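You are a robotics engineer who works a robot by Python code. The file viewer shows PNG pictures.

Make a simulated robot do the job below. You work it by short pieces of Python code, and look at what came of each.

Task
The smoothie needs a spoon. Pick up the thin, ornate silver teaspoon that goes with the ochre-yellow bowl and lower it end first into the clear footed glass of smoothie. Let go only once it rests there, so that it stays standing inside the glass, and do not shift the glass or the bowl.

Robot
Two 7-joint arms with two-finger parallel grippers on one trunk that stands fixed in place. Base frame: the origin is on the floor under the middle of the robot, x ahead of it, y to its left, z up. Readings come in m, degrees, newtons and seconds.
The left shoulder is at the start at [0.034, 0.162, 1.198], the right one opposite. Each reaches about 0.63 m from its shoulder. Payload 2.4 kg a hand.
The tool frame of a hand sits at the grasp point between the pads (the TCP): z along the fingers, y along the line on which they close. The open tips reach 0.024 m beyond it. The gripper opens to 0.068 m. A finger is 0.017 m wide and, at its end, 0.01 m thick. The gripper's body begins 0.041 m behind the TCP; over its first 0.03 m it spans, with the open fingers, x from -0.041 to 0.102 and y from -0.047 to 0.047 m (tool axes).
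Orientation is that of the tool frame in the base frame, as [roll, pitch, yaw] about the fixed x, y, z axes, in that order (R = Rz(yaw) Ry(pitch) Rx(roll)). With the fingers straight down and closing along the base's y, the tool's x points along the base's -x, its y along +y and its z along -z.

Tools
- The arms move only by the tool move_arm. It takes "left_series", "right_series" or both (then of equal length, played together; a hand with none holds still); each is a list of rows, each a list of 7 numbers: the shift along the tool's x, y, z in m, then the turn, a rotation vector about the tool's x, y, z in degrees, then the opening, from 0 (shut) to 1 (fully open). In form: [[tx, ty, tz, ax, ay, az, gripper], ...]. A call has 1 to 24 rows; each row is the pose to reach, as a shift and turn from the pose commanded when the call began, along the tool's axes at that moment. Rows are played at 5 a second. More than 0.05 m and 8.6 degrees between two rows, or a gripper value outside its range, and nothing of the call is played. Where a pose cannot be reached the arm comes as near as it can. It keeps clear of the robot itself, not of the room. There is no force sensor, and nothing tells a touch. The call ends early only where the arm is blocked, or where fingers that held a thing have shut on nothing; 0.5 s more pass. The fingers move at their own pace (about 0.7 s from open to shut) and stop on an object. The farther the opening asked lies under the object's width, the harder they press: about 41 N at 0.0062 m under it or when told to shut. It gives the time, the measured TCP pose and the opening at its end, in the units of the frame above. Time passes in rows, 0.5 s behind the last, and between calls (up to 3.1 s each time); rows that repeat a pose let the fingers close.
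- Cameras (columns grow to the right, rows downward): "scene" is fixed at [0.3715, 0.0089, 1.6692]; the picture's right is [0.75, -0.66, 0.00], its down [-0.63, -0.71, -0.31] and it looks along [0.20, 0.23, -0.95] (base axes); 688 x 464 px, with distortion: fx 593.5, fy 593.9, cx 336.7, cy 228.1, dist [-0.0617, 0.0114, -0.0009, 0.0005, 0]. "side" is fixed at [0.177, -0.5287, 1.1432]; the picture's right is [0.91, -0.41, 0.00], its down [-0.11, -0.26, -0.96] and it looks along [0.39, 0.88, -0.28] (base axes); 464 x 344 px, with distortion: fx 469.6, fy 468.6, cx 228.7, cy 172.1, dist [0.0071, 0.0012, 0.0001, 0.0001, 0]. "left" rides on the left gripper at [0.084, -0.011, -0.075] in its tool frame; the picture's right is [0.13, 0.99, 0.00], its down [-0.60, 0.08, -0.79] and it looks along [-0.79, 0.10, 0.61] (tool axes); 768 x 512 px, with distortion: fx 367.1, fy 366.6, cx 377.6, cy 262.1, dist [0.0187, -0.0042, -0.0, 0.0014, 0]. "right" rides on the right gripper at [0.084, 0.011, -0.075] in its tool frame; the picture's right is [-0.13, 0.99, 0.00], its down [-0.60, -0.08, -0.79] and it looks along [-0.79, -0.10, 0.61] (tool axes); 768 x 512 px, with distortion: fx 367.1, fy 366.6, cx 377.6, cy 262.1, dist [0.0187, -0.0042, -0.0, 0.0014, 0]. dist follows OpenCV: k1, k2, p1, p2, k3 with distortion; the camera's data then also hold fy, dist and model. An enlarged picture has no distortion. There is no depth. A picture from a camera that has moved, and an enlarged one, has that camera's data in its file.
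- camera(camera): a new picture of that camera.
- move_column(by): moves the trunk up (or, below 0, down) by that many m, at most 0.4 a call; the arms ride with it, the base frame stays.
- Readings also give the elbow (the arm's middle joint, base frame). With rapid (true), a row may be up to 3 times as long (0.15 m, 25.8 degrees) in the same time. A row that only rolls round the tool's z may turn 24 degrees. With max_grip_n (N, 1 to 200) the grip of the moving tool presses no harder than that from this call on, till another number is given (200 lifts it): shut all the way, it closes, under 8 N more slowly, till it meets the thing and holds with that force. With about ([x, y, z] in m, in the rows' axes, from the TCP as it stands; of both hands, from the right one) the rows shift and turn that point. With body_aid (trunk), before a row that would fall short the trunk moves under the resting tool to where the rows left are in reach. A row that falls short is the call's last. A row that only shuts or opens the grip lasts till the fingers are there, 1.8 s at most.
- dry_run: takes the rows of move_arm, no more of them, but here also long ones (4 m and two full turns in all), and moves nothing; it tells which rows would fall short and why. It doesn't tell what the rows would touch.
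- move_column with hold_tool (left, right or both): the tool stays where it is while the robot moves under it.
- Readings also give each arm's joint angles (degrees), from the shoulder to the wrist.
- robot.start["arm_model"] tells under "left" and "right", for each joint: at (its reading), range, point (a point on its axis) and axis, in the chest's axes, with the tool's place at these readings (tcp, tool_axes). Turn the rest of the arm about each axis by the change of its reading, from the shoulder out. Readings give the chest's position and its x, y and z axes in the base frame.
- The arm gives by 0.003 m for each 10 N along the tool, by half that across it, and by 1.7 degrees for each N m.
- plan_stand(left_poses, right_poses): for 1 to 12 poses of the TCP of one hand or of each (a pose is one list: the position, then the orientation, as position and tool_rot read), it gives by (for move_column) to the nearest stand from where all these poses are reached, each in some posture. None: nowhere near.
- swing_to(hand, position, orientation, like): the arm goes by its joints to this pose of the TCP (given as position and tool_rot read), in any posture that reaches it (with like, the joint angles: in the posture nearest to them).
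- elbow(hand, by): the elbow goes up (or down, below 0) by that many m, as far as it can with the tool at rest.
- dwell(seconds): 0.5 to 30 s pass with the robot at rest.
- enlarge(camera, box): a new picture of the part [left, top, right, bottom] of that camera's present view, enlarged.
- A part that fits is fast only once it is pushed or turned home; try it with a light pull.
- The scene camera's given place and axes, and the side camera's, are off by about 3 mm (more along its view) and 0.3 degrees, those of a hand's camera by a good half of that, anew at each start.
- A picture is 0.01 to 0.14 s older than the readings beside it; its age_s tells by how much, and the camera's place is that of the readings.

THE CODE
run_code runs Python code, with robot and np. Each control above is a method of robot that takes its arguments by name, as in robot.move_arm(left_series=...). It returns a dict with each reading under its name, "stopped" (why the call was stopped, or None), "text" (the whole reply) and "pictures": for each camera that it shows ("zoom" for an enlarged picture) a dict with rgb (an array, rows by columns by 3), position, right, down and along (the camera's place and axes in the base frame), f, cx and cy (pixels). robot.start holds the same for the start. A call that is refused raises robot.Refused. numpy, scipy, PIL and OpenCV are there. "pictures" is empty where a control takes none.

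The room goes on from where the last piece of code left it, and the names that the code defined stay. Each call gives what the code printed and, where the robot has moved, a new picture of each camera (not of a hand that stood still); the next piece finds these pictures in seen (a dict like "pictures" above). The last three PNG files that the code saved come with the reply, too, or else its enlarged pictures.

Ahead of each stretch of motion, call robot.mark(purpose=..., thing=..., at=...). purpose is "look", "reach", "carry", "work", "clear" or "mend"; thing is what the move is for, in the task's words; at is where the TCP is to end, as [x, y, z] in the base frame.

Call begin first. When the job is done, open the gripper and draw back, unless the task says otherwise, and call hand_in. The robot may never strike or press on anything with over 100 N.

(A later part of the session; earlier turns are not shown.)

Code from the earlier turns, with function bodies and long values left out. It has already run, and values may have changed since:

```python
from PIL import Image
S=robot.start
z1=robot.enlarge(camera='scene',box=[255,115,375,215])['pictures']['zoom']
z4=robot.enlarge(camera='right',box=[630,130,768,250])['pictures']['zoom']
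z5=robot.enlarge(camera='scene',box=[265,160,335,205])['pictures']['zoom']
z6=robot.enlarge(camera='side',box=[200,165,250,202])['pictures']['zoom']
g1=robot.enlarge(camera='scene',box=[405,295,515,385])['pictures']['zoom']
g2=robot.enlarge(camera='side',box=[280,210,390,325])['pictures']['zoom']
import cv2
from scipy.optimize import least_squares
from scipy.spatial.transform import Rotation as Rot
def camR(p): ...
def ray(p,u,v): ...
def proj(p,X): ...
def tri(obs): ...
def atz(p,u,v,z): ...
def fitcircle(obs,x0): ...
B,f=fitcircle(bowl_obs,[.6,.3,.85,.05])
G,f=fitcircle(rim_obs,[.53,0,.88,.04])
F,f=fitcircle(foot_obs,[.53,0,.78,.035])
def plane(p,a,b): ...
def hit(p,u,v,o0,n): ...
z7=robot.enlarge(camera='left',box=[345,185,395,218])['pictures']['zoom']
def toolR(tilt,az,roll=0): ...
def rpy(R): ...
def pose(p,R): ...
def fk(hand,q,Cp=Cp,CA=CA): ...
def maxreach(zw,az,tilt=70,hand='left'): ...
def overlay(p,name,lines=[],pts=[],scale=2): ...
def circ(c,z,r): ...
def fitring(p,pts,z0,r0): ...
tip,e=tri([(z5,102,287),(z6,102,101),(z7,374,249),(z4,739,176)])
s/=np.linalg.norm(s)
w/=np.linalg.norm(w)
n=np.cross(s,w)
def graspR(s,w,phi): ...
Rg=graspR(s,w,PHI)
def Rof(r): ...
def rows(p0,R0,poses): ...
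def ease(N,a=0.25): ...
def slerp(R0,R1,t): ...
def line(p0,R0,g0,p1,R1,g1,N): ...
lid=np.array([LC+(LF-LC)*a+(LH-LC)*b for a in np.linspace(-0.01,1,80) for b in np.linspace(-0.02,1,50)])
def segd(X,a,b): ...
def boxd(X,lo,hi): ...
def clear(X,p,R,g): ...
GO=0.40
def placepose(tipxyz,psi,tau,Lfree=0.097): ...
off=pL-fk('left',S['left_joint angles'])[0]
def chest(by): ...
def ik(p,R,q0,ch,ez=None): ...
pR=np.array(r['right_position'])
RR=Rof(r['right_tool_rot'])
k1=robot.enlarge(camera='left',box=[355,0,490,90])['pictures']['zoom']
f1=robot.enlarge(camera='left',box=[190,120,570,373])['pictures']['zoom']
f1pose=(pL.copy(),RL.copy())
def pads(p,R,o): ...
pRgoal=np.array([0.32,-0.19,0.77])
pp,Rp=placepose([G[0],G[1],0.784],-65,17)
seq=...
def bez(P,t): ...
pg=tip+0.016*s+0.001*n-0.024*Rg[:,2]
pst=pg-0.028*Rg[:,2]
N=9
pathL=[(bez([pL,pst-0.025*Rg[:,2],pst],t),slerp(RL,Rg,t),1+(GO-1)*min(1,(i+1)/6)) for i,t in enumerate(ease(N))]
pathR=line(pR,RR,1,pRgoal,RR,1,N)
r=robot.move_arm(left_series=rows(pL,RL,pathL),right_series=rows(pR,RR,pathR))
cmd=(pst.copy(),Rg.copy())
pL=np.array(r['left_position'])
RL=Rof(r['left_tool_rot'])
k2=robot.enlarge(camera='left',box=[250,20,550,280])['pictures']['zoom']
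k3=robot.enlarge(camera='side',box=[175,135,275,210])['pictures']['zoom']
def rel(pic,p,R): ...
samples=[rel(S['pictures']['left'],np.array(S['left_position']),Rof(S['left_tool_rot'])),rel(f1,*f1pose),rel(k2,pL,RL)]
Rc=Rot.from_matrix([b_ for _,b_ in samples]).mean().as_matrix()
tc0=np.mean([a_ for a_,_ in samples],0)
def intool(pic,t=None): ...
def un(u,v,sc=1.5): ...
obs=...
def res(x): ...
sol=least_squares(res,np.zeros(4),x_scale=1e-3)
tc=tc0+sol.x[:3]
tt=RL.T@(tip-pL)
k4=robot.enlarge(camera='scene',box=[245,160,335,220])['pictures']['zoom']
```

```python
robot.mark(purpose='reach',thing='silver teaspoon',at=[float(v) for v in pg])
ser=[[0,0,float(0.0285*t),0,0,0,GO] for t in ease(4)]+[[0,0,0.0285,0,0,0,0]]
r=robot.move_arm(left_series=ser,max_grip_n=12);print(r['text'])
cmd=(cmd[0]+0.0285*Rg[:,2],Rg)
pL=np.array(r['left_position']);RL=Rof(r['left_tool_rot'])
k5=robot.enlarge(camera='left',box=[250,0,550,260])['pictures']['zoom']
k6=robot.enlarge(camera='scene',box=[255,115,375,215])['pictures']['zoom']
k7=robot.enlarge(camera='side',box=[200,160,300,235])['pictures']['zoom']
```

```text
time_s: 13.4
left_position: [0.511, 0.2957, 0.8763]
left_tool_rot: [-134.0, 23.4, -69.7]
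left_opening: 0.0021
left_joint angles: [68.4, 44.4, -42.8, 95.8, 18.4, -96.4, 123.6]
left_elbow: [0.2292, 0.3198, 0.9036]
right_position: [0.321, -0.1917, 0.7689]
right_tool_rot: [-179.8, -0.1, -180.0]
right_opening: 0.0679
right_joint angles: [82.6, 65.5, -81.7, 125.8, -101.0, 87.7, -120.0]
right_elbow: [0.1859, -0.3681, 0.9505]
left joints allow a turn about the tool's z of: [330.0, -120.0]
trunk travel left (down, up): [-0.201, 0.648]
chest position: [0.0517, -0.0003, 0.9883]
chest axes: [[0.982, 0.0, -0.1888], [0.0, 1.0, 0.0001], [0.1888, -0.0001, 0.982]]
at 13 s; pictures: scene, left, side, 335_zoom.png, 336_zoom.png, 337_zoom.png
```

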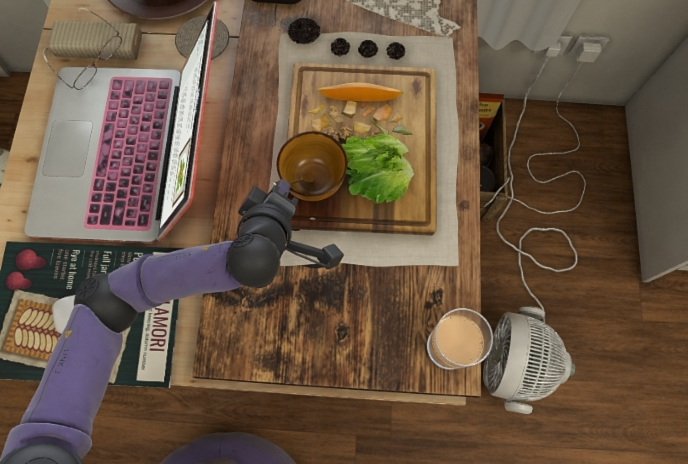

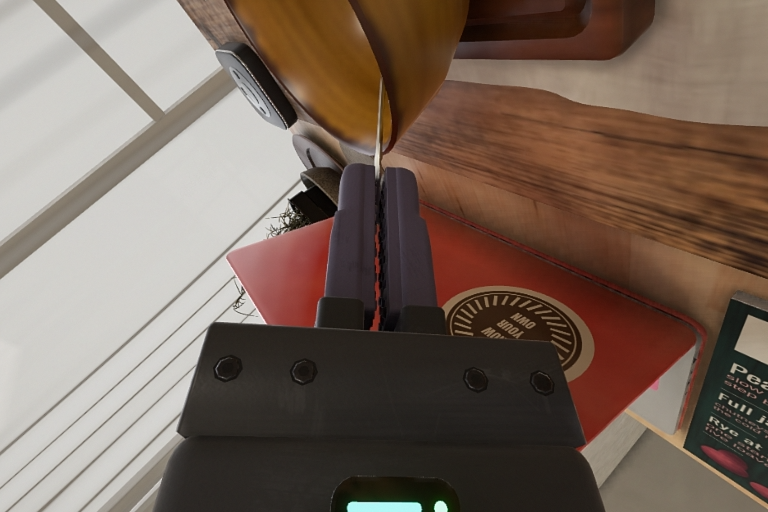

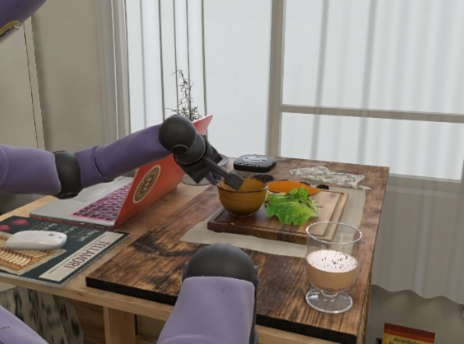

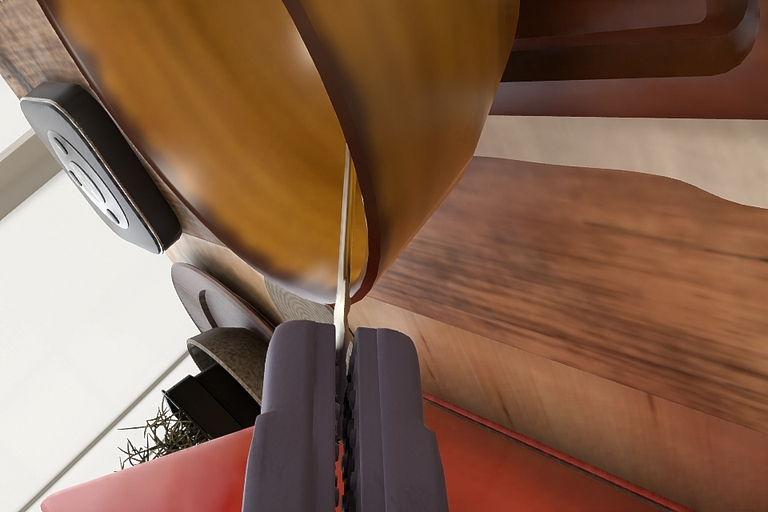

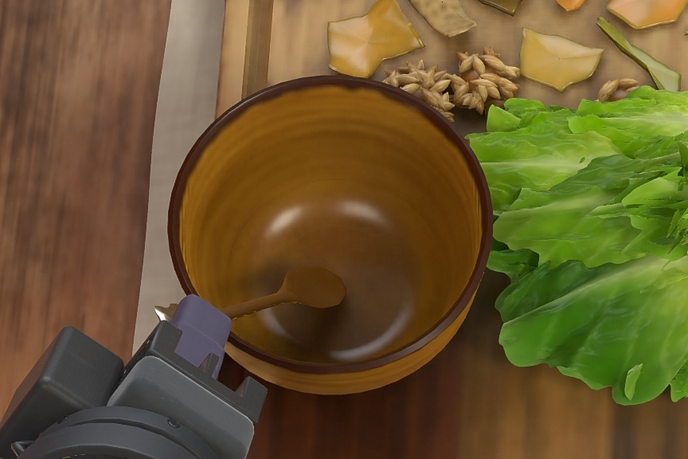

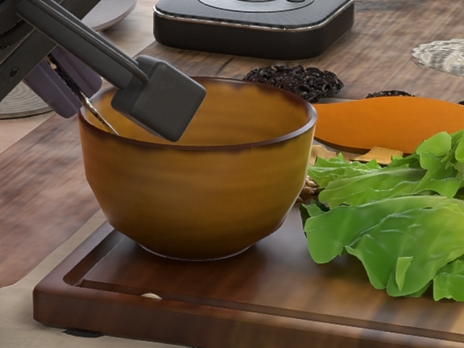

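```python
st=np.array([0.4694,0,0.883]);top_t=np.array([-0.006,0,0.009]);end_t=top_t+0.112*st
e0=cmd[0]+cmd[1]@end_t
_,Rp=placepose([G[0],G[1],0.784],-65,16)
e1=np.array([G[0],G[1],0.892])
ctrl=[e0,e0+[0,0,0.10],e0+[0,0,0.125],e0+[0,-0.03,0.125],e1+[0,0.06,0.02],e1]
tt_=np.linspace(0,1,400);cur=np.array([bez(ctrl,t) for t in tt_])
wl=np.r_[0,np.cumsum(np.linalg.norm(np.diff(cur,axis=0)*[1,1,1.6],axis=1))];wl/=wl[-1]
N=22;path=[]
for u in ease(N,0.22):
    e=bez(ctrl,np.interp(u,wl,tt_));f=np.clip((e0[1]-e[1])/(e0[1]-e1[1]),0,1)
    R=slerp(Rg,Rp,f);path.append((e-R@end_t,R,0))
rimB=circ(B,B[2],B[3]);rimG=circ(G,G[2],G[3])
ch=(np.array(r['chest position'])+off,np.array(r['chest axes']).T);qq=np.array(r['left_joint angles'])
for p,R,g in path:
    qq,e_,pts=ik(p,R,qq,ch)
    print(p,p+R@end_t,round(segd(rimB,p+R@top_t,p+R@end_t),4),round(segd(rimG,p+R@top_t,p+R@end_t),3),clear(lid,p,R,0).min().round(3),qq.round())
ser=rows(*cmd,path)
print(robot.dry_run(left_series=ser+rows(*cmd,[(path[-1][0]-[0,0,0.112],Rp,0)]))['text'])
```

```text
[0.5111 0.295  0.878 ] [0.5885 0.3092 0.7907] 0.0052 0.296 0.05 [ 68.  45. -43.  97.  19. -97. 124.]
[0.5111 0.295  0.8835] [0.5885 0.3092 0.7962] 0.0089 0.296 0.048 [ 69.  45. -42.  96.  19. -98. 123.]
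[0.5111 0.295  0.8928] [0.5885 0.3092 0.8055] 0.015 0.295 0.044 [ 70.  44. -42.  96.  20. -99. 122.]
[0.5111 0.2949 0.9057] [0.5885 0.3091 0.8184] 0.0236 0.295 0.039 [  72.   44.  -42.   96.   21. -100.  121.]
[0.5111 0.2946 0.9224] [0.5885 0.3087 0.8351] 0.0345 0.295 0.035 [  75.   44.  -41.   96.   21. -102.  119.]
[0.5112 0.2936 0.9404] [0.5884 0.3074 0.853 ] 0.046 0.294 0.035 [  78.   43.  -41.   95.   22. -104.  118.]
[0.5112 0.2905 0.9585] [0.5883 0.3036 0.8707] 0.051 0.291 0.04 [  81.   42.  -41.   93.   23. -106.  115.]
[0.5114 0.2823 0.9761] [0.5877 0.2934 0.8873] 0.0546 0.282 0.054 [  85.   40.  -41.   92.   24. -108.  113.]
[0.5118 0.2655 0.9899] [0.5863 0.2724 0.8993] 0.0565 0.262 0.072 [  88.   38.  -42.   92.   26. -110.  109.]
[0.5127 0.2436 0.9982] [0.5845 0.2455 0.9052] 0.0626 0.236 0.091 [  90.   36.  -42.   91.   28. -111.  106.]
[0.5141 0.2202 1.0033] [0.5825 0.2173 0.9078] 0.0764 0.208 0.109 [  92.   33.  -43.   91.   30. -112.  103.]
[0.5161 0.1963 1.0067] [0.5805 0.1887 0.9087] 0.096 0.181 0.129 [  94.   30.  -44.   89.   32. -112.  100.]
[0.5186 0.1718 1.0091] [0.5785 0.1601 0.9088] 0.1188 0.153 0.149 [  95.   26.  -45.   87.   34. -112.   97.]
[0.5215 0.1469 1.0108] [0.5765 0.1315 0.9081] 0.1434 0.125 0.17 [  97.   23.  -46.   84.   36. -111.   93.]
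[0.5249 0.1215 1.0118] [0.5745 0.103  0.907 ] 0.1691 0.097 0.193 [  99.   19.  -47.   80.   38. -110.   90.]
[0.5286 0.0955 1.0122] [0.5726 0.0745 0.9053] 0.1954 0.07 0.217 [ 100.   15.  -48.   75.   39. -109.   86.]
[0.5328 0.0691 1.0119] [0.5708 0.0461 0.9031] 0.222 0.046 0.242 [ 102.   10.  -48.   69.   41. -106.   81.]
[0.5369 0.0441 1.0107] [0.5693 0.0199 0.9004] 0.2468 0.029 0.266 [ 104.    5.  -49.   62.   42. -104.   77.]
[0.5404 0.0246 1.009 ] [ 0.5683 -0.0003  0.8976] 0.2657 0.028 0.285 [ 106.    1.  -49.   55.   43. -102.   73.]
[0.543  0.0107 1.007 ] [ 0.5677 -0.0145  0.8949] 0.2788 0.035 0.299 [108.  -2. -50.  49.  44. -99.  69.]
[0.5447 0.0025 1.0053] [ 0.5676 -0.0227  0.8928] 0.2862 0.04 0.307 [109.  -4. -50.  45.  44. -98.  67.]
[ 0.5453 -0.0001  1.0046] [ 0.5675 -0.0254  0.892 ] 0.2886 0.042 0.31 [109.  -5. -50.  44.  44. -97.  66.]
every row is in reach
at 13 s; pictures: scene, side
```

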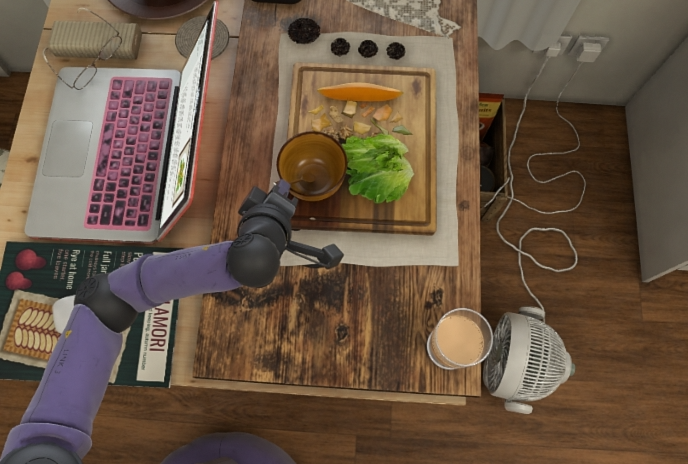

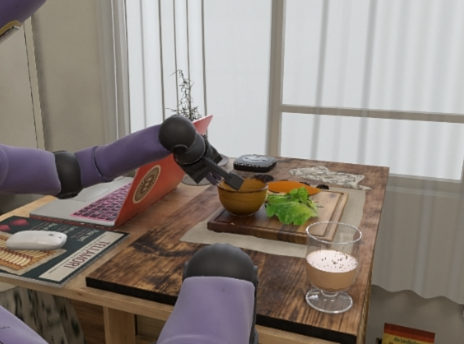

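```python
robot.mark(purpose='carry',thing='silver teaspoon',at=[float(v) for v in path[-1][0]-[0,0,0.107]])
r=robot.move_arm(left_series=ser);print(r['text'])
cmd=(path[-1][0].copy(),path[-1][1].copy())
pL=np.array(r['left_position']);RL=Rof(r['left_tool_rot']);print(cmd[0],rpy(cmd[1]))
def zoomat(cam,X,hw,hh=None):
    base=r['pictures'].get(cam) or S['pictures'][cam]
    u,v=proj(base,X)[0];hh=hh or hw*2/3
    H,W=base['rgb'].shape[:2]
    return robot.enlarge(camera=cam,box=[int(max(0,u-hw)),int(max(0,v-hh)),int(min(W,u+hw)),int(min(H,v+hh))])['pictures']['zoom']
sp=[pL+RL@(top_t+d*st) for d in (0,0.02,0.04,0.06,0.08,0.1,0.112)]
m1=zoomat('side',pL+RL@(top_t+0.07*st),85,64);overlay(m1,'a.png',pts=[(sp,(255,0,0))],lines=pads(pL,RL,0.002))
m2=zoomat('scene',pL+RL@(top_t+0.07*st),70);overlay(m2,'b.png',pts=[(sp,(255,0,0))],scale=1.5)
m3=robot.enlarge(camera='left',box=[250,0,550,200])['pictures']['zoom'];overlay(intool(m3),'c.png',pts=[([top_t+d*st for d in np.arange(0,.11,.01)],(255,0,0))],scale=1.3)
m1pose=(pL.copy(),RL.copy())
```

```text
time_s: 18.7
left_position: [0.5451, 0.0019, 1.0034]
left_tool_rot: [-162.1, 27.2, -146.9]
left_opening: 0.0021
left_joint angles: [108.4, -4.9, -48.7, 44.4, 42.8, -97.4, 65.4]
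left_elbow: [0.3018, 0.12, 1.0339]
right_position: [0.3198, -0.1918, 0.7692]
right_tool_rot: [-179.9, -0.1, -180.0]
right_opening: 0.0679
right_joint angles: [82.5, 65.4, -81.8, 125.9, -101.1, 87.7, -119.8]
right_elbow: [0.1859, -0.3681, 0.9505]
left joints allow a turn about the tool's z of: [240.0, -110.0]
trunk travel left (down, up): [-0.201, 0.648]
chest position: [0.0511, -0.0009, 0.9877]
chest axes: [[0.982, 0.0003, -0.1889], [0.0, 1.0, 0.0016], [0.1889, -0.0016, 0.982]]
[ 0.5453 -0.0001  1.0046] [-162.0083   26.8262 -146.6621]
at 19 s; pictures: scene, left, side, a.png, b.png, c.png
```

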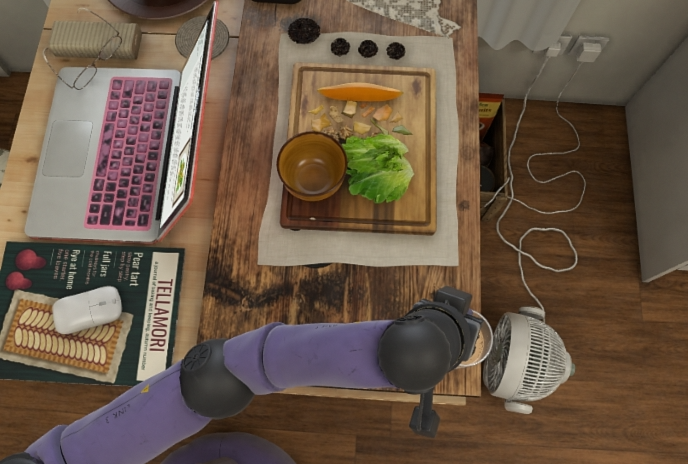

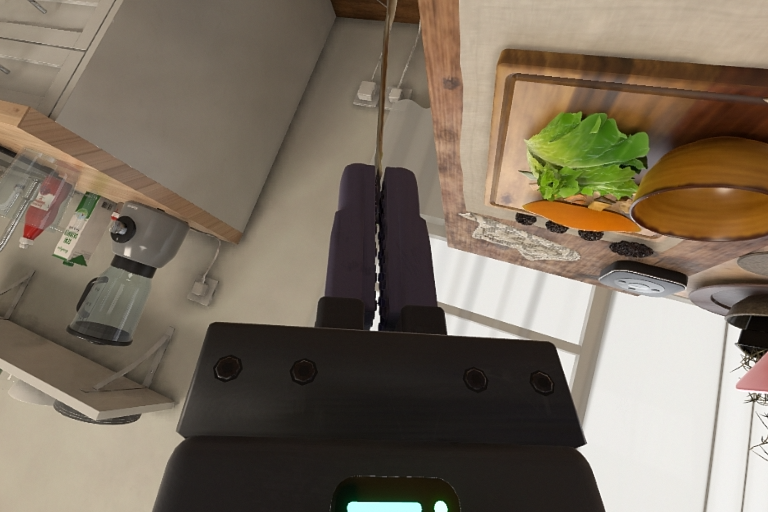

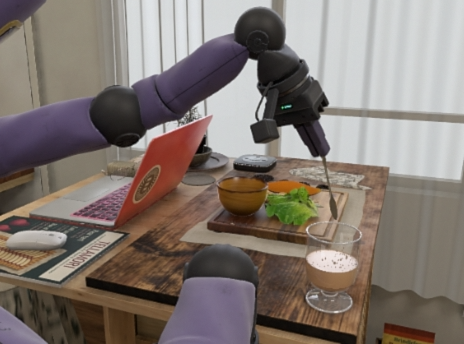

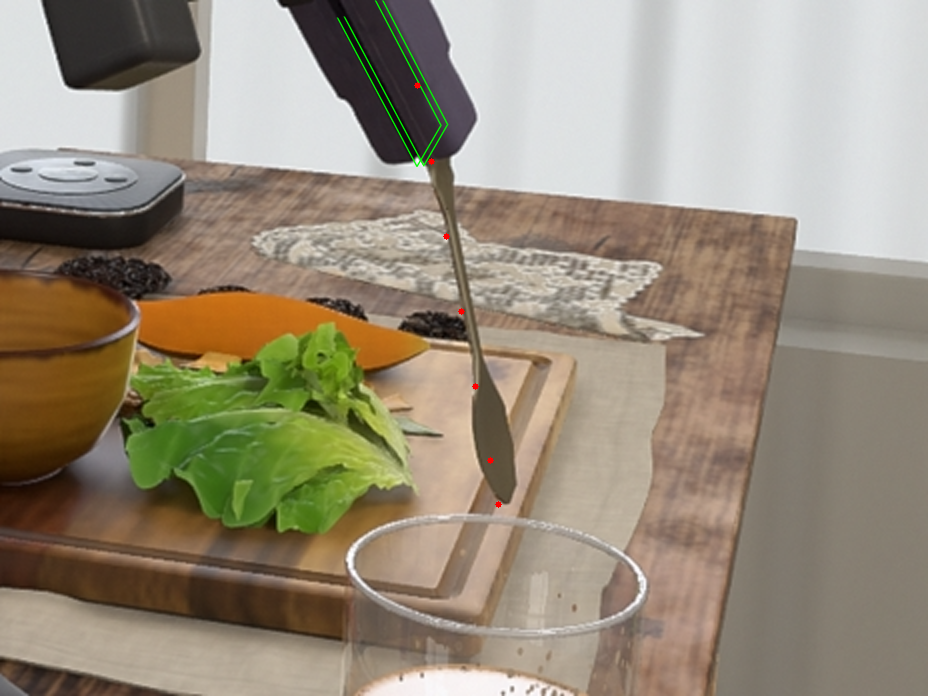

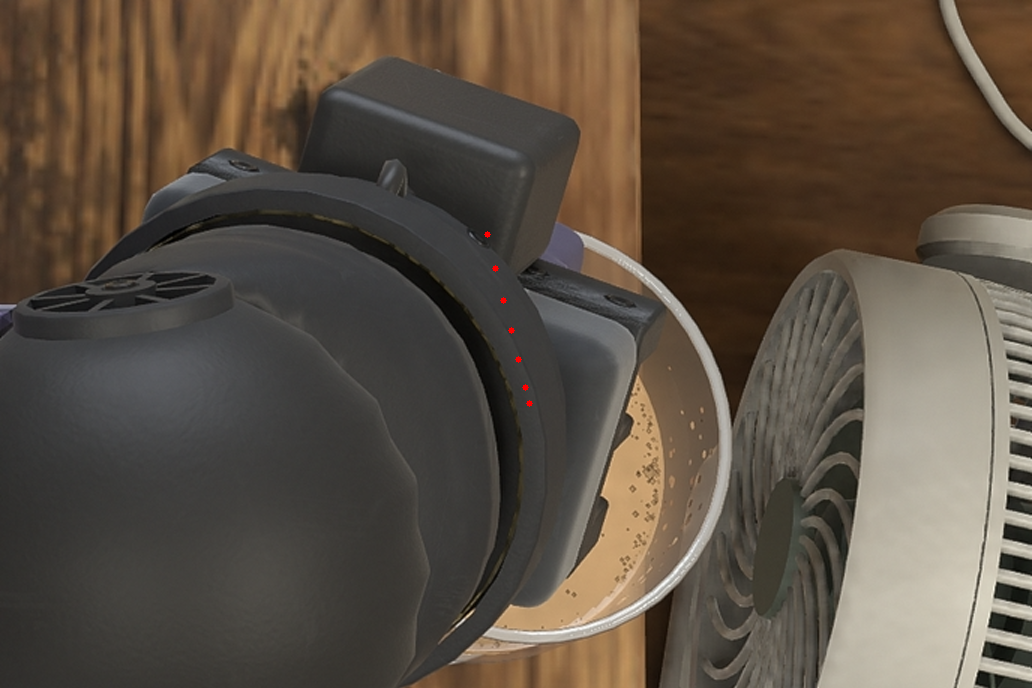

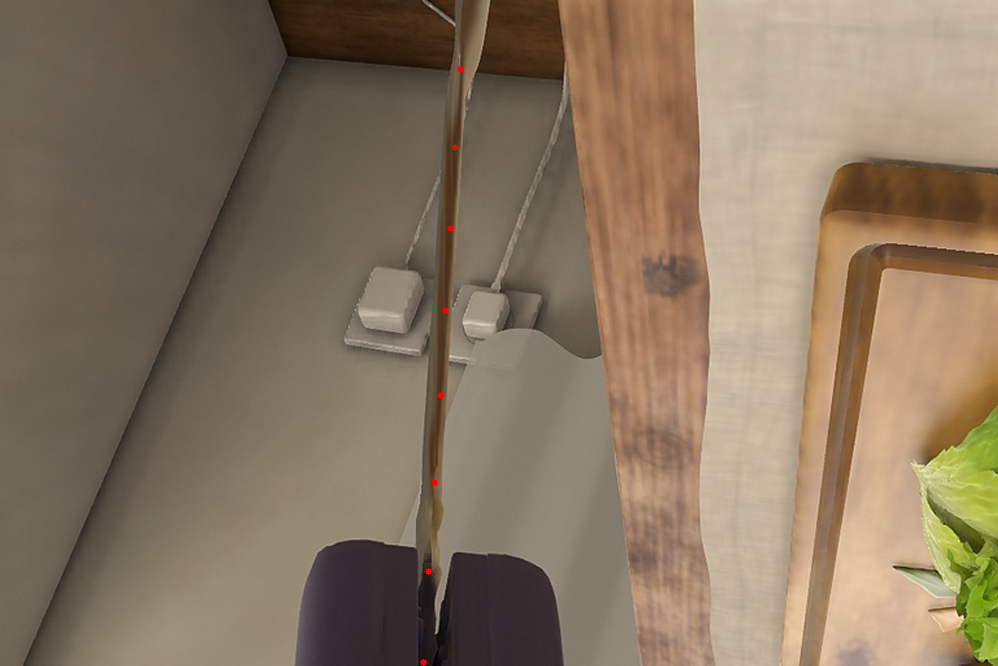

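```python
g7=robot.enlarge(camera='right',box=[570,395,745,512])['pictures']['zoom']
overlay(g7,'a.png',pts=[([[G[0],G[1],z] for z in np.arange(0.76,0.83,0.01)],(255,0,0))],lines=[(circ(F,F[2],F[3]),(0,255,0))],scale=1.5)
```

```text
at 19 s; pictures: a.png
```

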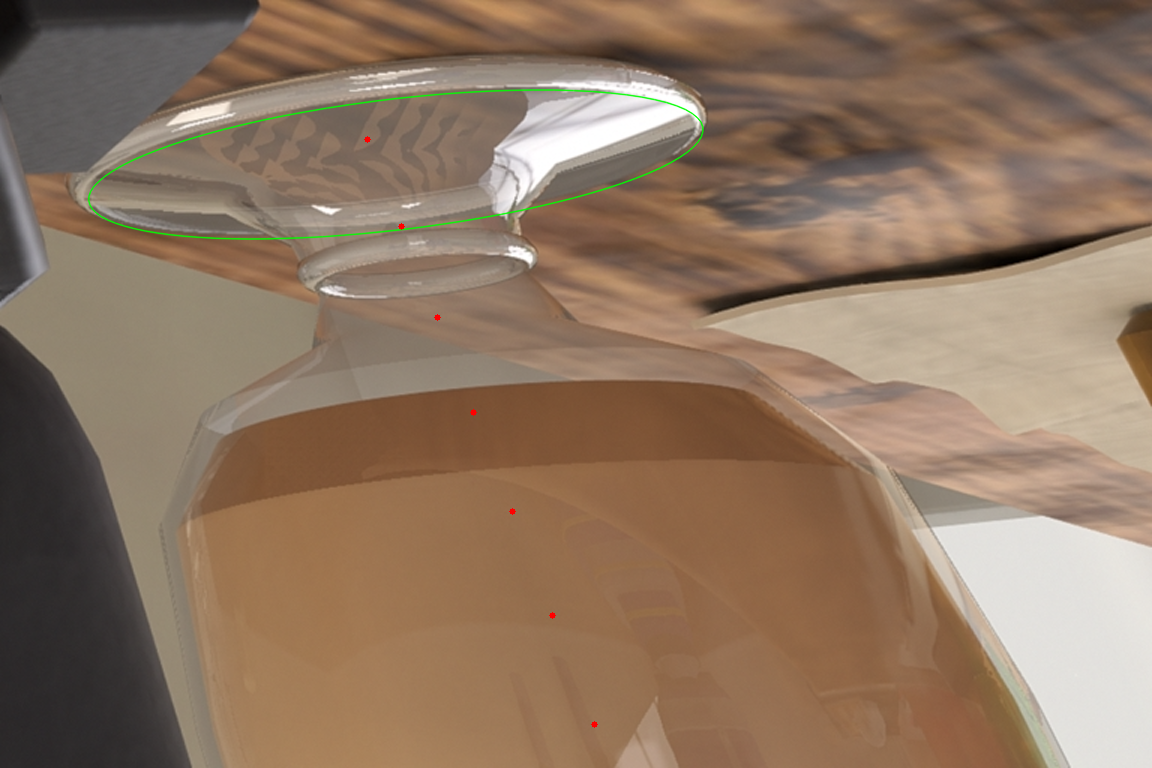

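```python
cen=atz(m1,*un(498,574,2),G[2]);print('rim centre by side',cen,G)
E=hit(m1,*un(506,503,2),pL+RL@end_t,np.array([0.613,0.79,0]));print('end by side',E,pL+RL@end_t,cmd[0]+cmd[1]@end_t)
lat=np.array([0.79,-0.613,0])
ec=cmd[0]+cmd[1]@end_t
dl=(cen-E)@lat;dz=0.7915-E[2];print(dl,dz)
_,Rp2=placepose([0,0,0],-68,11)
N=14;ts=(np.arange(N)+.5)/N;v=np.minimum(1,np.minimum(ts/0.2,(1-ts)/0.55));us=np.cumsum(v)/v.sum()
path=[]
for u in us:
    f=min(1,u/0.9);R=slerp(cmd[1],Rp2,f**1.5);e=ec+lat*dl*f+[0,0,dz*u];path.append((e-R@end_t,R,0))
ser=rows(*cmd,path)
d=robot.dry_run(left_series=ser+rows(*cmd,[(path[-1][0]-[0,0,0.008],Rp2,0)]))['text'];print(d)
print('finger-rim',[boxd((rimG-p)@R,[-.0085,-.012,-.041],[.0085,.012,.024]).round(4) for p,R,_ in path[-5:]])
BOXH=[335,0,445,190]
ref_h=robot.enlarge(camera='left',box=BOXH)['pictures']['zoom']
ref_r=robot.enlarge(camera='right',box=[570,395,745,512])['pictures']['zoom']
assert 'every row' in d
robot.mark(purpose='carry',thing='silver teaspoon',at=[float(v) for v in path[-1][0]])
r=robot.move_arm(left_series=ser);print(r['text'])
cmd=(path[-1][0].copy(),path[-1][1].copy())
pL=np.array(r['left_position']);RL=Rof(r['left_tool_rot']);print(cmd[0],rpy(cmd[1]),'end',pL+RL@end_t)
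h1_=robot.enlarge(camera='left',box=BOXH)['pictures']['zoom']
Image.fromarray(np.hstack([ref_h['rgb'][:,200:570],h1_['rgb'][:,200:570]])).save('a.png')
s1_=robot.enlarge(camera='side',box=[285,190,375,258])['pictures']['zoom'];overlay(s1_,'b.png')
```

```text
rim centre by side [ 0.5663 -0.0268  0.8728] [ 0.5675 -0.0254  0.8728  0.0376]
end by side [ 0.5694 -0.0241  0.8913] [ 0.5678 -0.0229  0.8908] [ 0.5675 -0.0254  0.892 ]
-0.000800109428129343 -0.0997555523741791
every row is in reach
finger-rim [np.float64(0.0203), np.float64(0.0157), np.float64(0.0125), np.float64(0.0108), np.float64(0.0102)]
time_s: 21.8
left_position: [0.5473, -0.0068, 0.9079]
left_tool_rot: [-167.4, 27.6, -152.0]
left_opening: 0.0015
left_joint angles: [95.8, -2.4, -56.7, 52.4, 41.3, -92.0, 68.0]
left_elbow: [0.3022, 0.1305, 0.9804]
right_position: [0.3194, -0.1917, 0.7693]
right_tool_rot: [-179.9, -0.1, -180.0]
right_opening: 0.0679
right_joint angles: [82.6, 65.3, -81.7, 125.7, -101.0, 87.7, -120.0]
right_elbow: [0.1859, -0.3681, 0.9505]
left joints allow a turn about the tool's z of: [240.0, -130.0]
trunk travel left (down, up): [-0.201, 0.648]
chest position: [0.0505, -0.0004, 0.9886]
chest axes: [[0.9822, 0.0004, -0.1878], [-0.0002, 1.0, 0.0013], [0.1878, -0.0012, 0.9822]]
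[ 0.5497 -0.0077  0.9072] [-167.5844   27.4417 -152.2069] end [ 0.565  -0.0241  0.793 ]
at 22 s; pictures: scene, left, side, a.png, b.png
```

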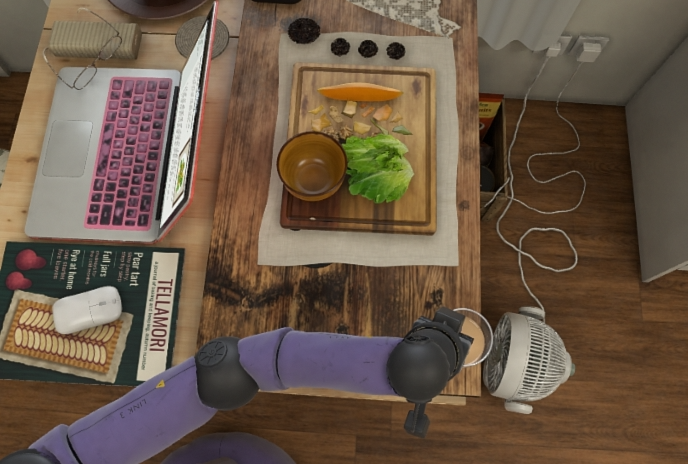

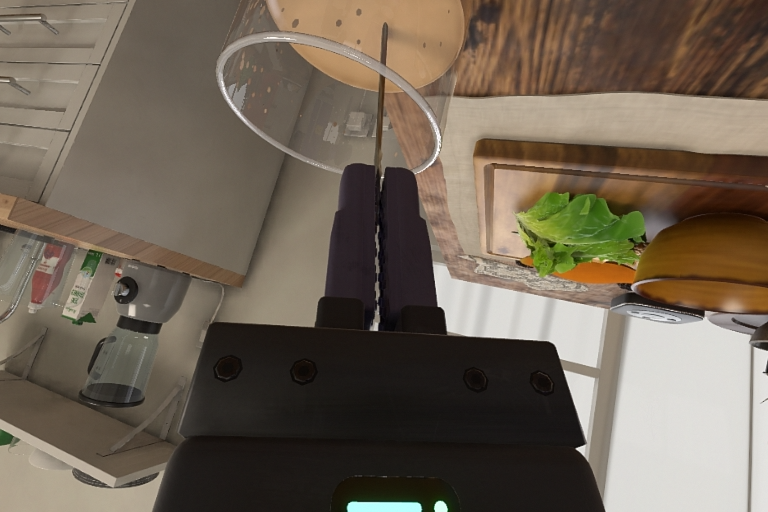

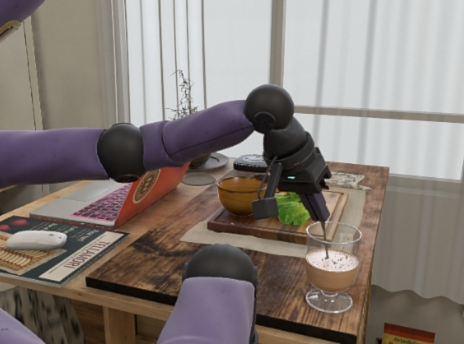

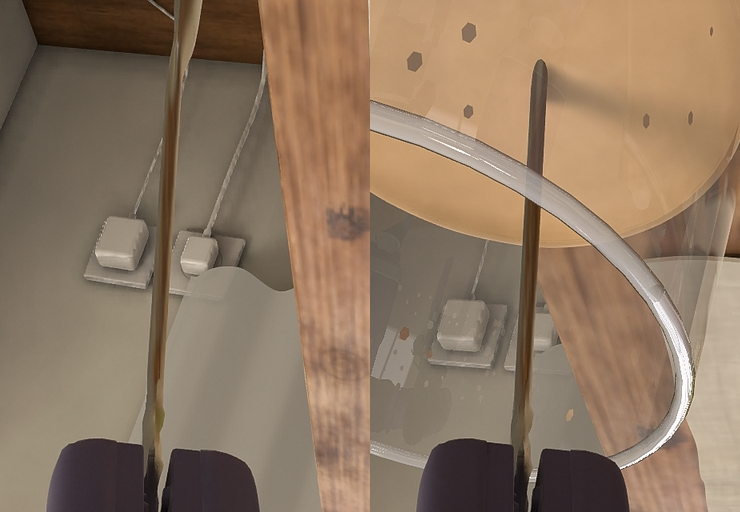

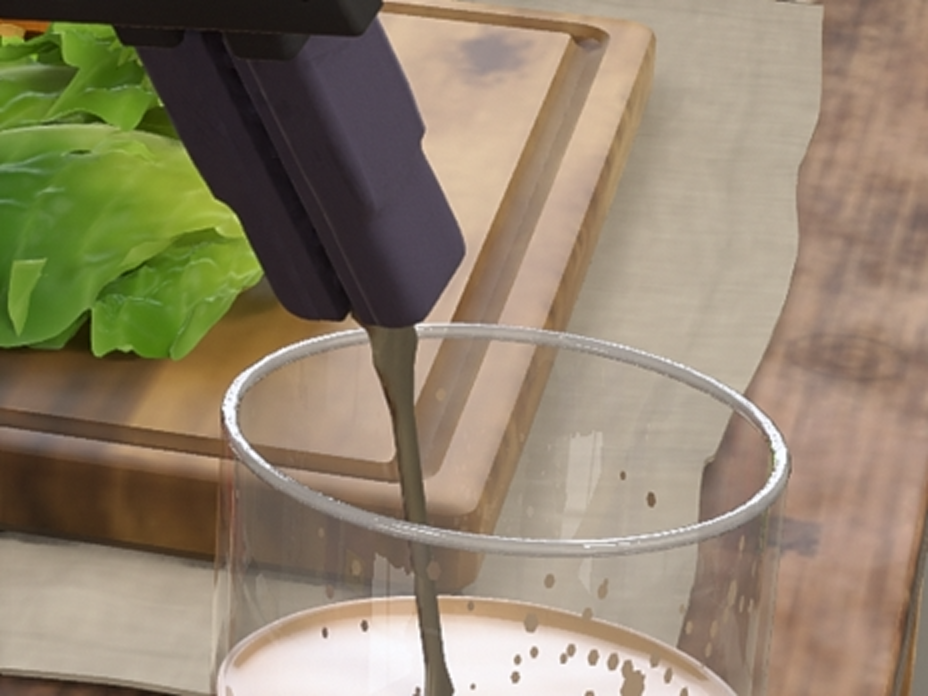

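```python
A=ref_h['rgb'].astype(float);Bm=h1_['rgb'].astype(float)
for y in (90,130,270,330,380,420,455,480):
    out=[]
    for I in (A,Bm):
        row=I[y-3:y+4,325:400].mean(0);g=np.linalg.norm(np.diff(row,axis=0),axis=1)
        pk=[i+325.5 for i in range(1,len(g)-1) if g[i]>g[i-1] and g[i]>=g[i+1] and g[i]>10]
        out.append(pk)
    print(y,out)
c=lambda I:cv2.resize(np.clip(I[370:512,300:420]*1.6,0,255).astype(np.uint8),None,fx=4,fy=4,interpolation=cv2.INTER_CUBIC)
Image.fromarray(np.hstack([c(A),c(Bm)])).save('a.png')
r2=robot.enlarge(camera='right',box=[570,395,745,512])['pictures']['zoom'];Image.fromarray(r2['rgb']).save('b.png')
g2b=robot.enlarge(camera='side',box=[280,210,390,325])['pictures']['zoom'];Image.fromarray(np.hstack([g2['rgb'],g2b['rgb']])).save('c.png')
# depth from where the stem meets the smoothie, and from the rim seen by the hand camera
X=hit(intool(h1_),200+541-370,64,top_t,np.cross(st,[0,1,0]));print('surface point',X,'from top',(X-top_t)@st,'immersed',0.112-(X-top_t)@st,'world',pL+RL@X)
print(fitcircle([(seen['left'],[(219,70),(275,36),(340,49),(410,92),(438,142),(420,171),(320,165),(250,125)]),],G))
```

```text
90 [[365.5, 369.5, 375.5, 379.5, 381.5, 383.5], [360.5, 366.5, 370.5, 376.5]]
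130 [[362.5, 364.5, 368.5, 377.5], [358.5, 374.5]]
270 [[327.5, 334.5, 349.5, 352.5, 361.5, 366.5, 369.5, 382.5], [350.5, 354.5, 361.5, 366.5]]
330 [[349.5, 351.5, 355.5, 362.5, 365.5, 369.5], [329.5, 332.5, 334.5, 336.5, 343.5, 347.5, 353.5, 355.5, 361.5, 363.5, 381.5, 383.5, 386.5]]
380 [[346.5, 353.5, 356.5, 359.5, 363.5], [344.5, 351.5, 354.5, 358.5, 361.5]]
420 [[335.5, 342.5, 354.5, 363.5], [341.5, 354.5, 362.5, 395.5]]
455 [[343.5, 347.5, 354.5, 358.5, 360.5, 370.5], [343.5, 346.5, 353.5, 360.5, 370.5]]
480 [[343.5, 358.5, 363.5, 365.5, 373.5], [342.5, 344.5, 358.5, 363.5, 365.5]]
surface point [ 0.0308 -0.0009  0.0783] from top 0.0784374538292717 immersed 0.033562546170728305 world [ 0.5628 -0.0189  0.8261]
(array([ 0.4521, -0.053 ,  0.9359,  0.0012]), array([-0.,  0.,  0., -0., -0.,  0., -0., -0.]))
at 22 s; pictures: a.png, b.png, c.png
```

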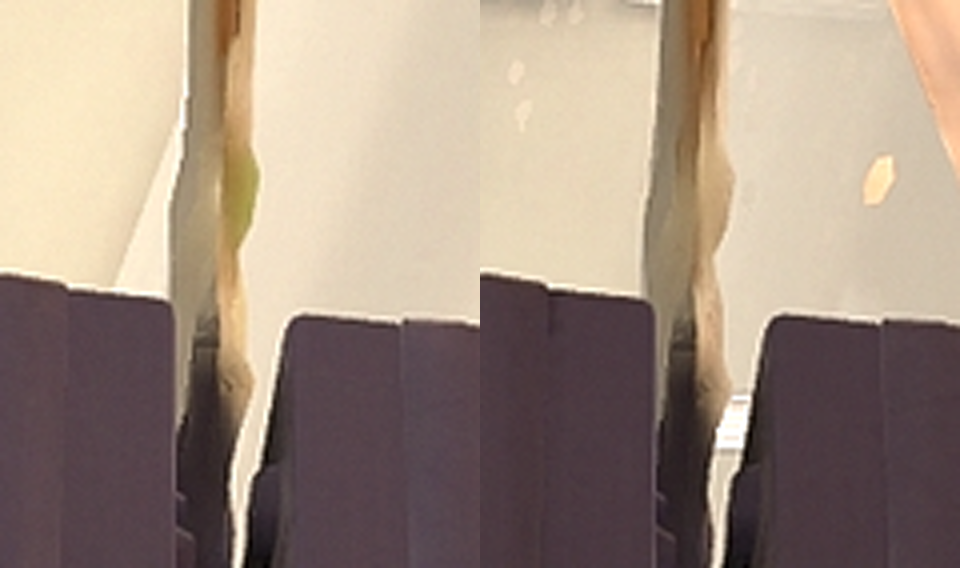

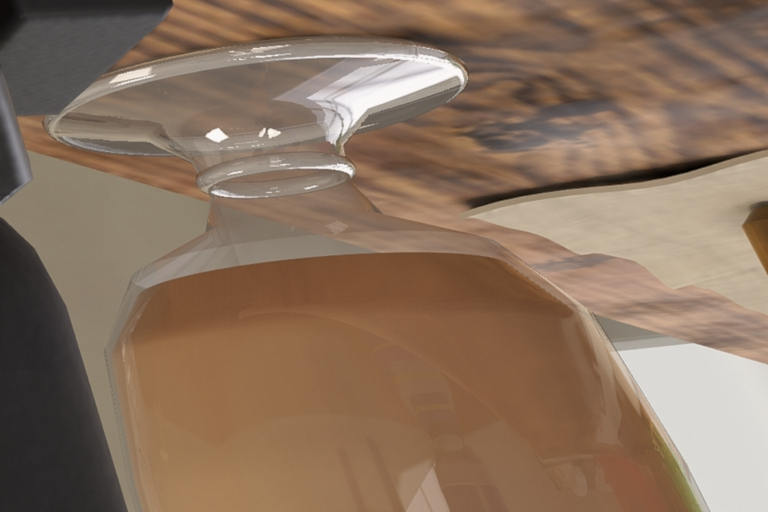

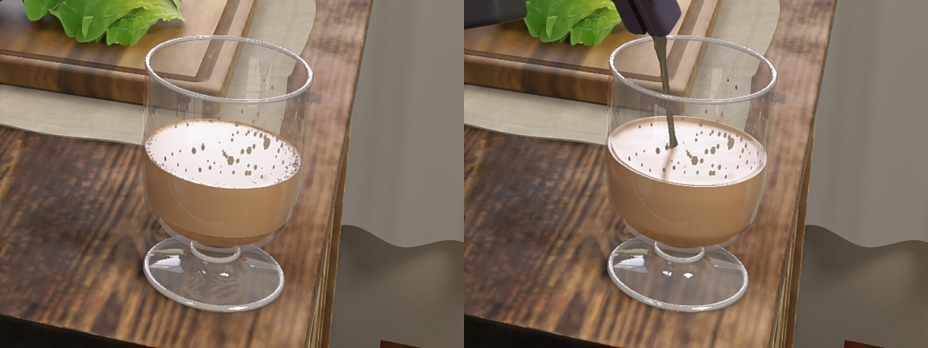

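```python
from scipy.ndimage import map_coordinates
ds=np.arange(0.018,0.085,0.0001);ys=np.arange(-0.006,0.006,0.00005)
tiles=[]
for pic in (k5,m3,ref_h,h1_):
    Xs=(top_t+ds[:,None,None]*st+ys[None,:,None]*np.array([0,1,0])).reshape(-1,3)
    uv=proj(intool(pic),Xs)
    T=np.stack([map_coordinates(pic['rgb'][...,c].astype(float),[uv[:,1],uv[:,0]],order=1).reshape(len(ds),len(ys)) for c in range(3)],-1)
    T=np.clip(T*1.4,0,255).astype(np.uint8);T[::6,len(ys)//2]=(255,0,0);T[::6,len(ys)//2-30]=(0,255,0);tiles.append(T)
Image.fromarray(np.hstack(tiles)).save('a.png')
```

```text
at 22 s; pictures: a.png
```

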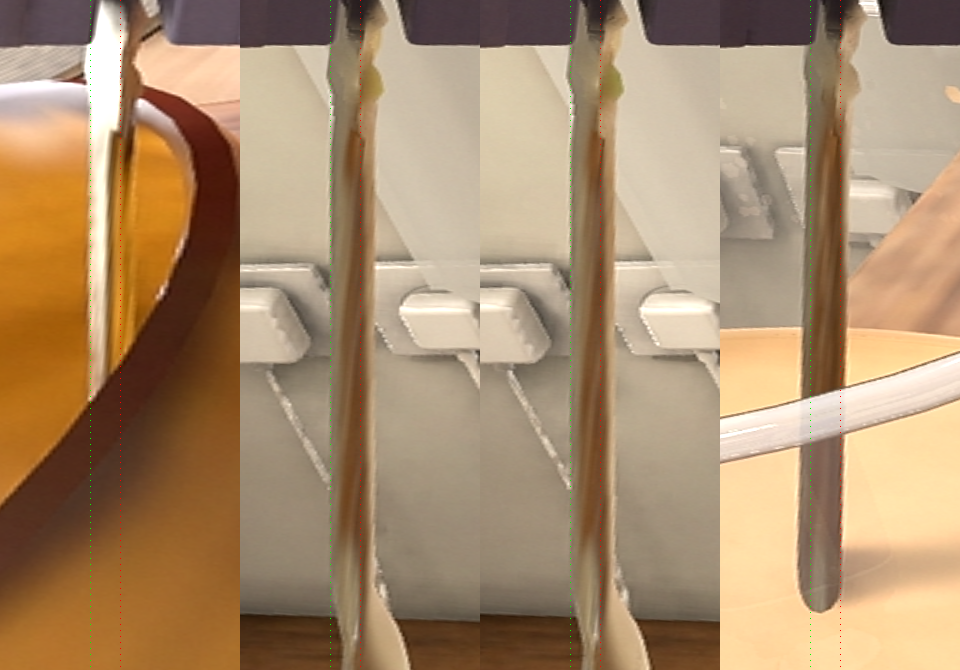

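```python
back=-cmd[1][:,2];up=np.array([0,0,1.])
plan=[(0,0,0.18),(0.001,0,0.28),(0.002,0,0.38),(0.003,0,0.48),(0.004,0,0.58),(0.005,0,0.68),(0.0065,0,0.80),(0.009,0.002,0.92),(0.013,0.008,1),(0.017,0.020,1),(0.020,0.038,1),(0.022,0.058,1),(0.023,0.076,1),(0.024,0.088,1),(0.024,0.093,1)]
path=[(cmd[0]+a*up+b*back,cmd[1],g) for a,b,g in plan]
def fr(p,R,g):
    Y=(rimG-p)@R;h=g*0.034
    return min(boxd(Y,[-.0085,h,-.041],[.0085,h+.011,.024]),boxd(Y,[-.0085,-h-.011,-.041],[.0085,-h,.024]))
cl=np.array([fr(*x) for x in path]);print(cl)
ser=rows(*cmd,path);d=robot.dry_run(left_series=ser)['text'];print(d)
assert 'every row' in d and cl.min()>0.006
robot.mark(purpose='clear',thing='silver teaspoon',at=[float(v) for v in path[-1][0]])
r=robot.move_arm(left_series=ser);print(r['text'])
cmd=(path[-1][0].copy(),path[-1][1].copy())
g2c=robot.enlarge(camera='side',box=[280,210,390,325])['pictures']['zoom'];Image.fromarray(np.hstack([g2['rgb'],g2c['rgb']])).save('a.png')
g1c=robot.enlarge(camera='scene',box=[405,295,515,385])['pictures']['zoom'];Image.fromarray(np.hstack([g1['rgb'],g1c['rgb']])).save('b.png')
z1c=robot.enlarge(camera='scene',box=[255,115,375,215])['pictures']['zoom'];Image.fromarray(np.hstack([z1['rgb'],z1c['rgb']])).save('c.png')
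```

```text
[0.0068 0.0069 0.0079 0.0089 0.0099 0.011  0.0136 0.019  0.0284 0.0424 0.0616 0.0821 0.1001 0.1125 0.1173]
every row is in reach
time_s: 26.1
left_position: [0.5027, -0.0086, 1.0109]
left_tool_rot: [-167.9, 27.6, -152.6]
left_opening: 0.068
left_joint angles: [107.2, -2.6, -50.0, 59.7, 45.8, -109.4, 69.9]
left_elbow: [0.3004, 0.1301, 1.03]
right_position: [0.3199, -0.1919, 0.7692]
right_tool_rot: [-179.9, -0.1, -180.0]
right_opening: 0.0679
right_joint angles: [82.6, 65.4, -81.7, 125.9, -101.0, 87.8, -119.8]
right_elbow: [0.1859, -0.3681, 0.9505]
left joints allow a turn about the tool's z of: [250.0, -110.0]
trunk travel left (down, up): [-0.201, 0.648]
chest position: [0.0516, -0.0012, 0.9892]
chest axes: [[0.9819, 0.0003, -0.1892], [0.0, 1.0, 0.0017], [0.1892, -0.0017, 0.9819]]
at 26 s; pictures: scene, left, side, a.png, b.png, c.png
```

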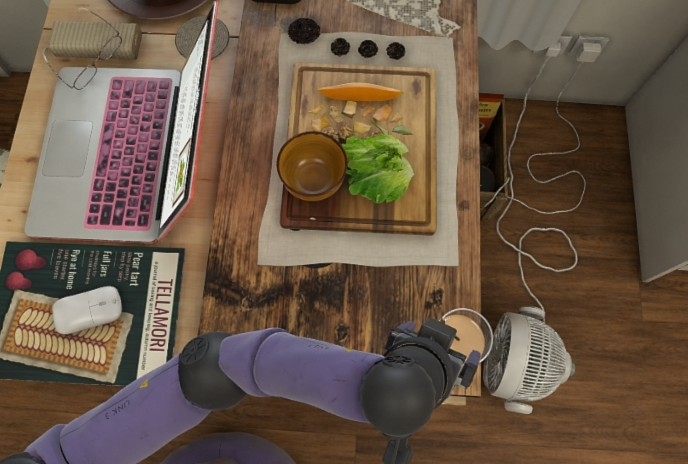

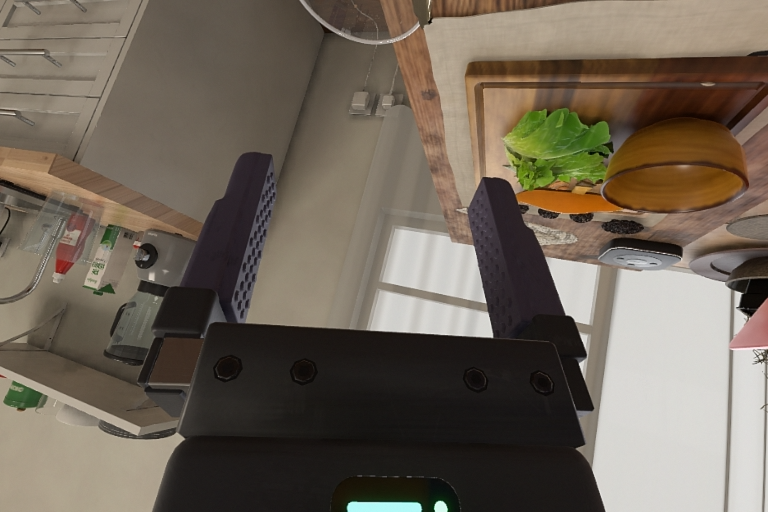

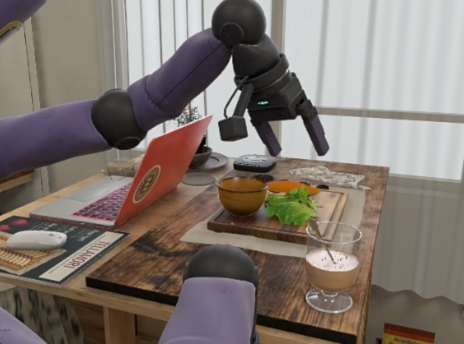

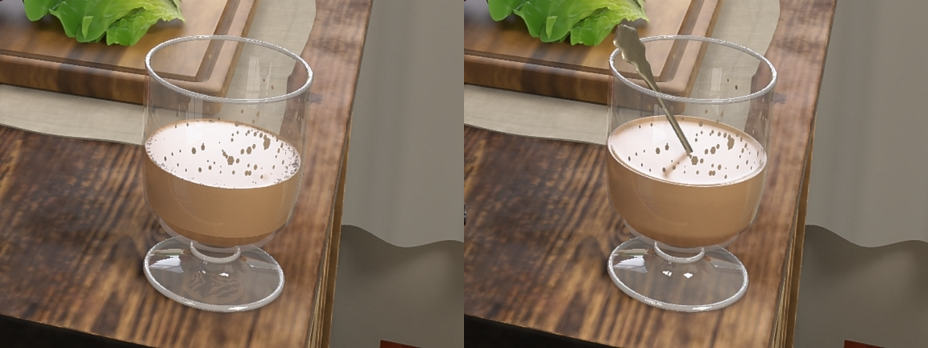

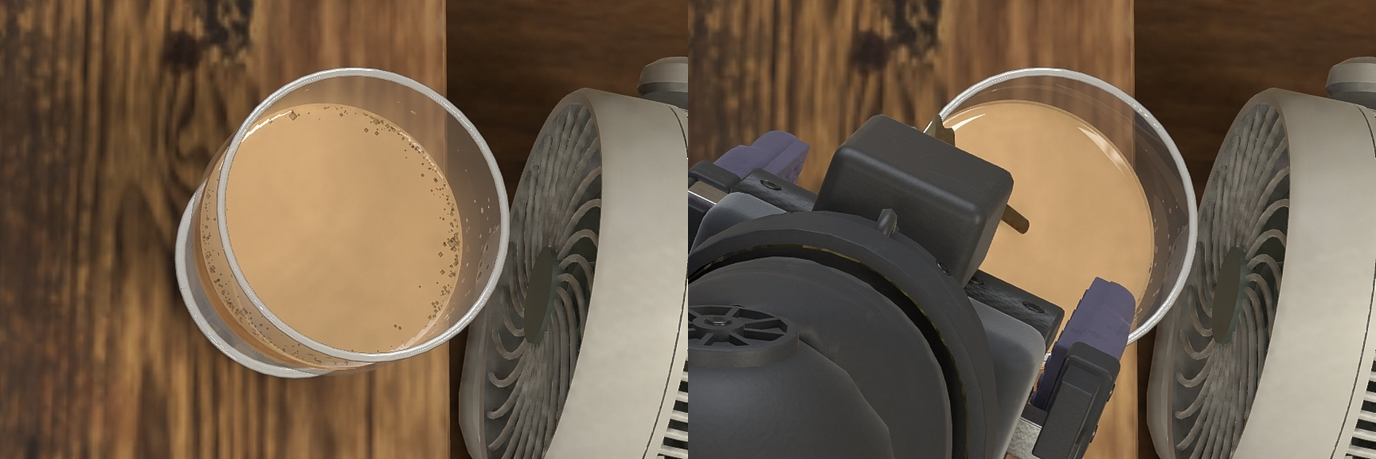

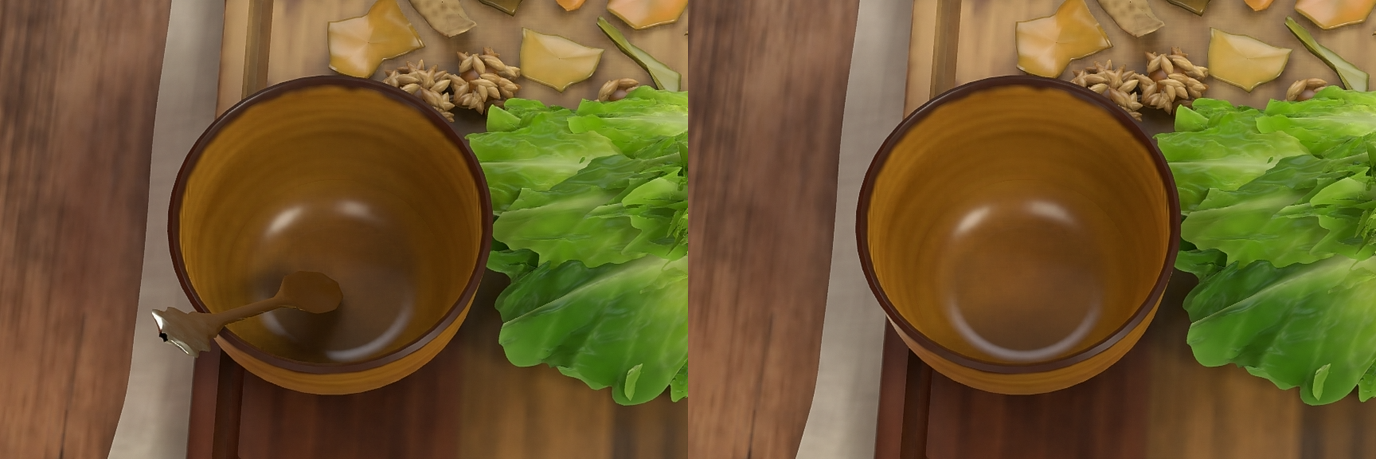

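```python
g2d=robot.enlarge(camera='side',box=[280,210,390,325])['pictures']['zoom']
def shift(a,b,box):
    l,t,r_,b_=box;f=lambda p:cv2.cvtColor(np.ascontiguousarray(p['rgb'][t:b_,l:r_]),cv2.COLOR_RGB2GRAY).astype(np.float32)
    return np.round(cv2.phaseCorrelate(f(a),f(b),cv2.createHanningWindow((r_-l,b_-t),cv2.CV_32F))[0],2)
print('glass px',shift(g2,g2d,(130,20,330,320)),'bowl px',shift(z1,z1c,(160,70,480,390)))
print('spoon diff',np.abs(g2c['rgb'][20:160,145:235].astype(float)-g2d['rgb'][20:160,145:235]).mean())
surf,e=tri([(g2c,690-464,152),(g1c,1024-688,227)]);print(surf,e)
Pa=plane(g2c,(690-464,152),(623-464,27));Pb=plane(g1c,(1024-688,227),(1003-688,211))
d=np.cross(Pa[1],Pb[1]);d/=np.linalg.norm(d);d*=np.sign(d[2]);print(d,np.degrees(np.arccos(d[2])))
Image.fromarray(np.hstack([g2c['rgb'],g2d['rgb']])).save('a.png')
s2_=robot.enlarge(camera='side',box=[290,208,375,272])['pictures']['zoom'];overlay(s2_,'b.png')
```

```text
glass px [-0.07 -0.31] bowl px [ 0.05 -0.06]
spoon diff 0.7983597883597884
[ 0.5697 -0.0253  0.828 ] [0.0008 0.0008]
[-0.2783  0.5044  0.8174] 35.17349872910269
at 26 s; pictures: a.png, b.png
```

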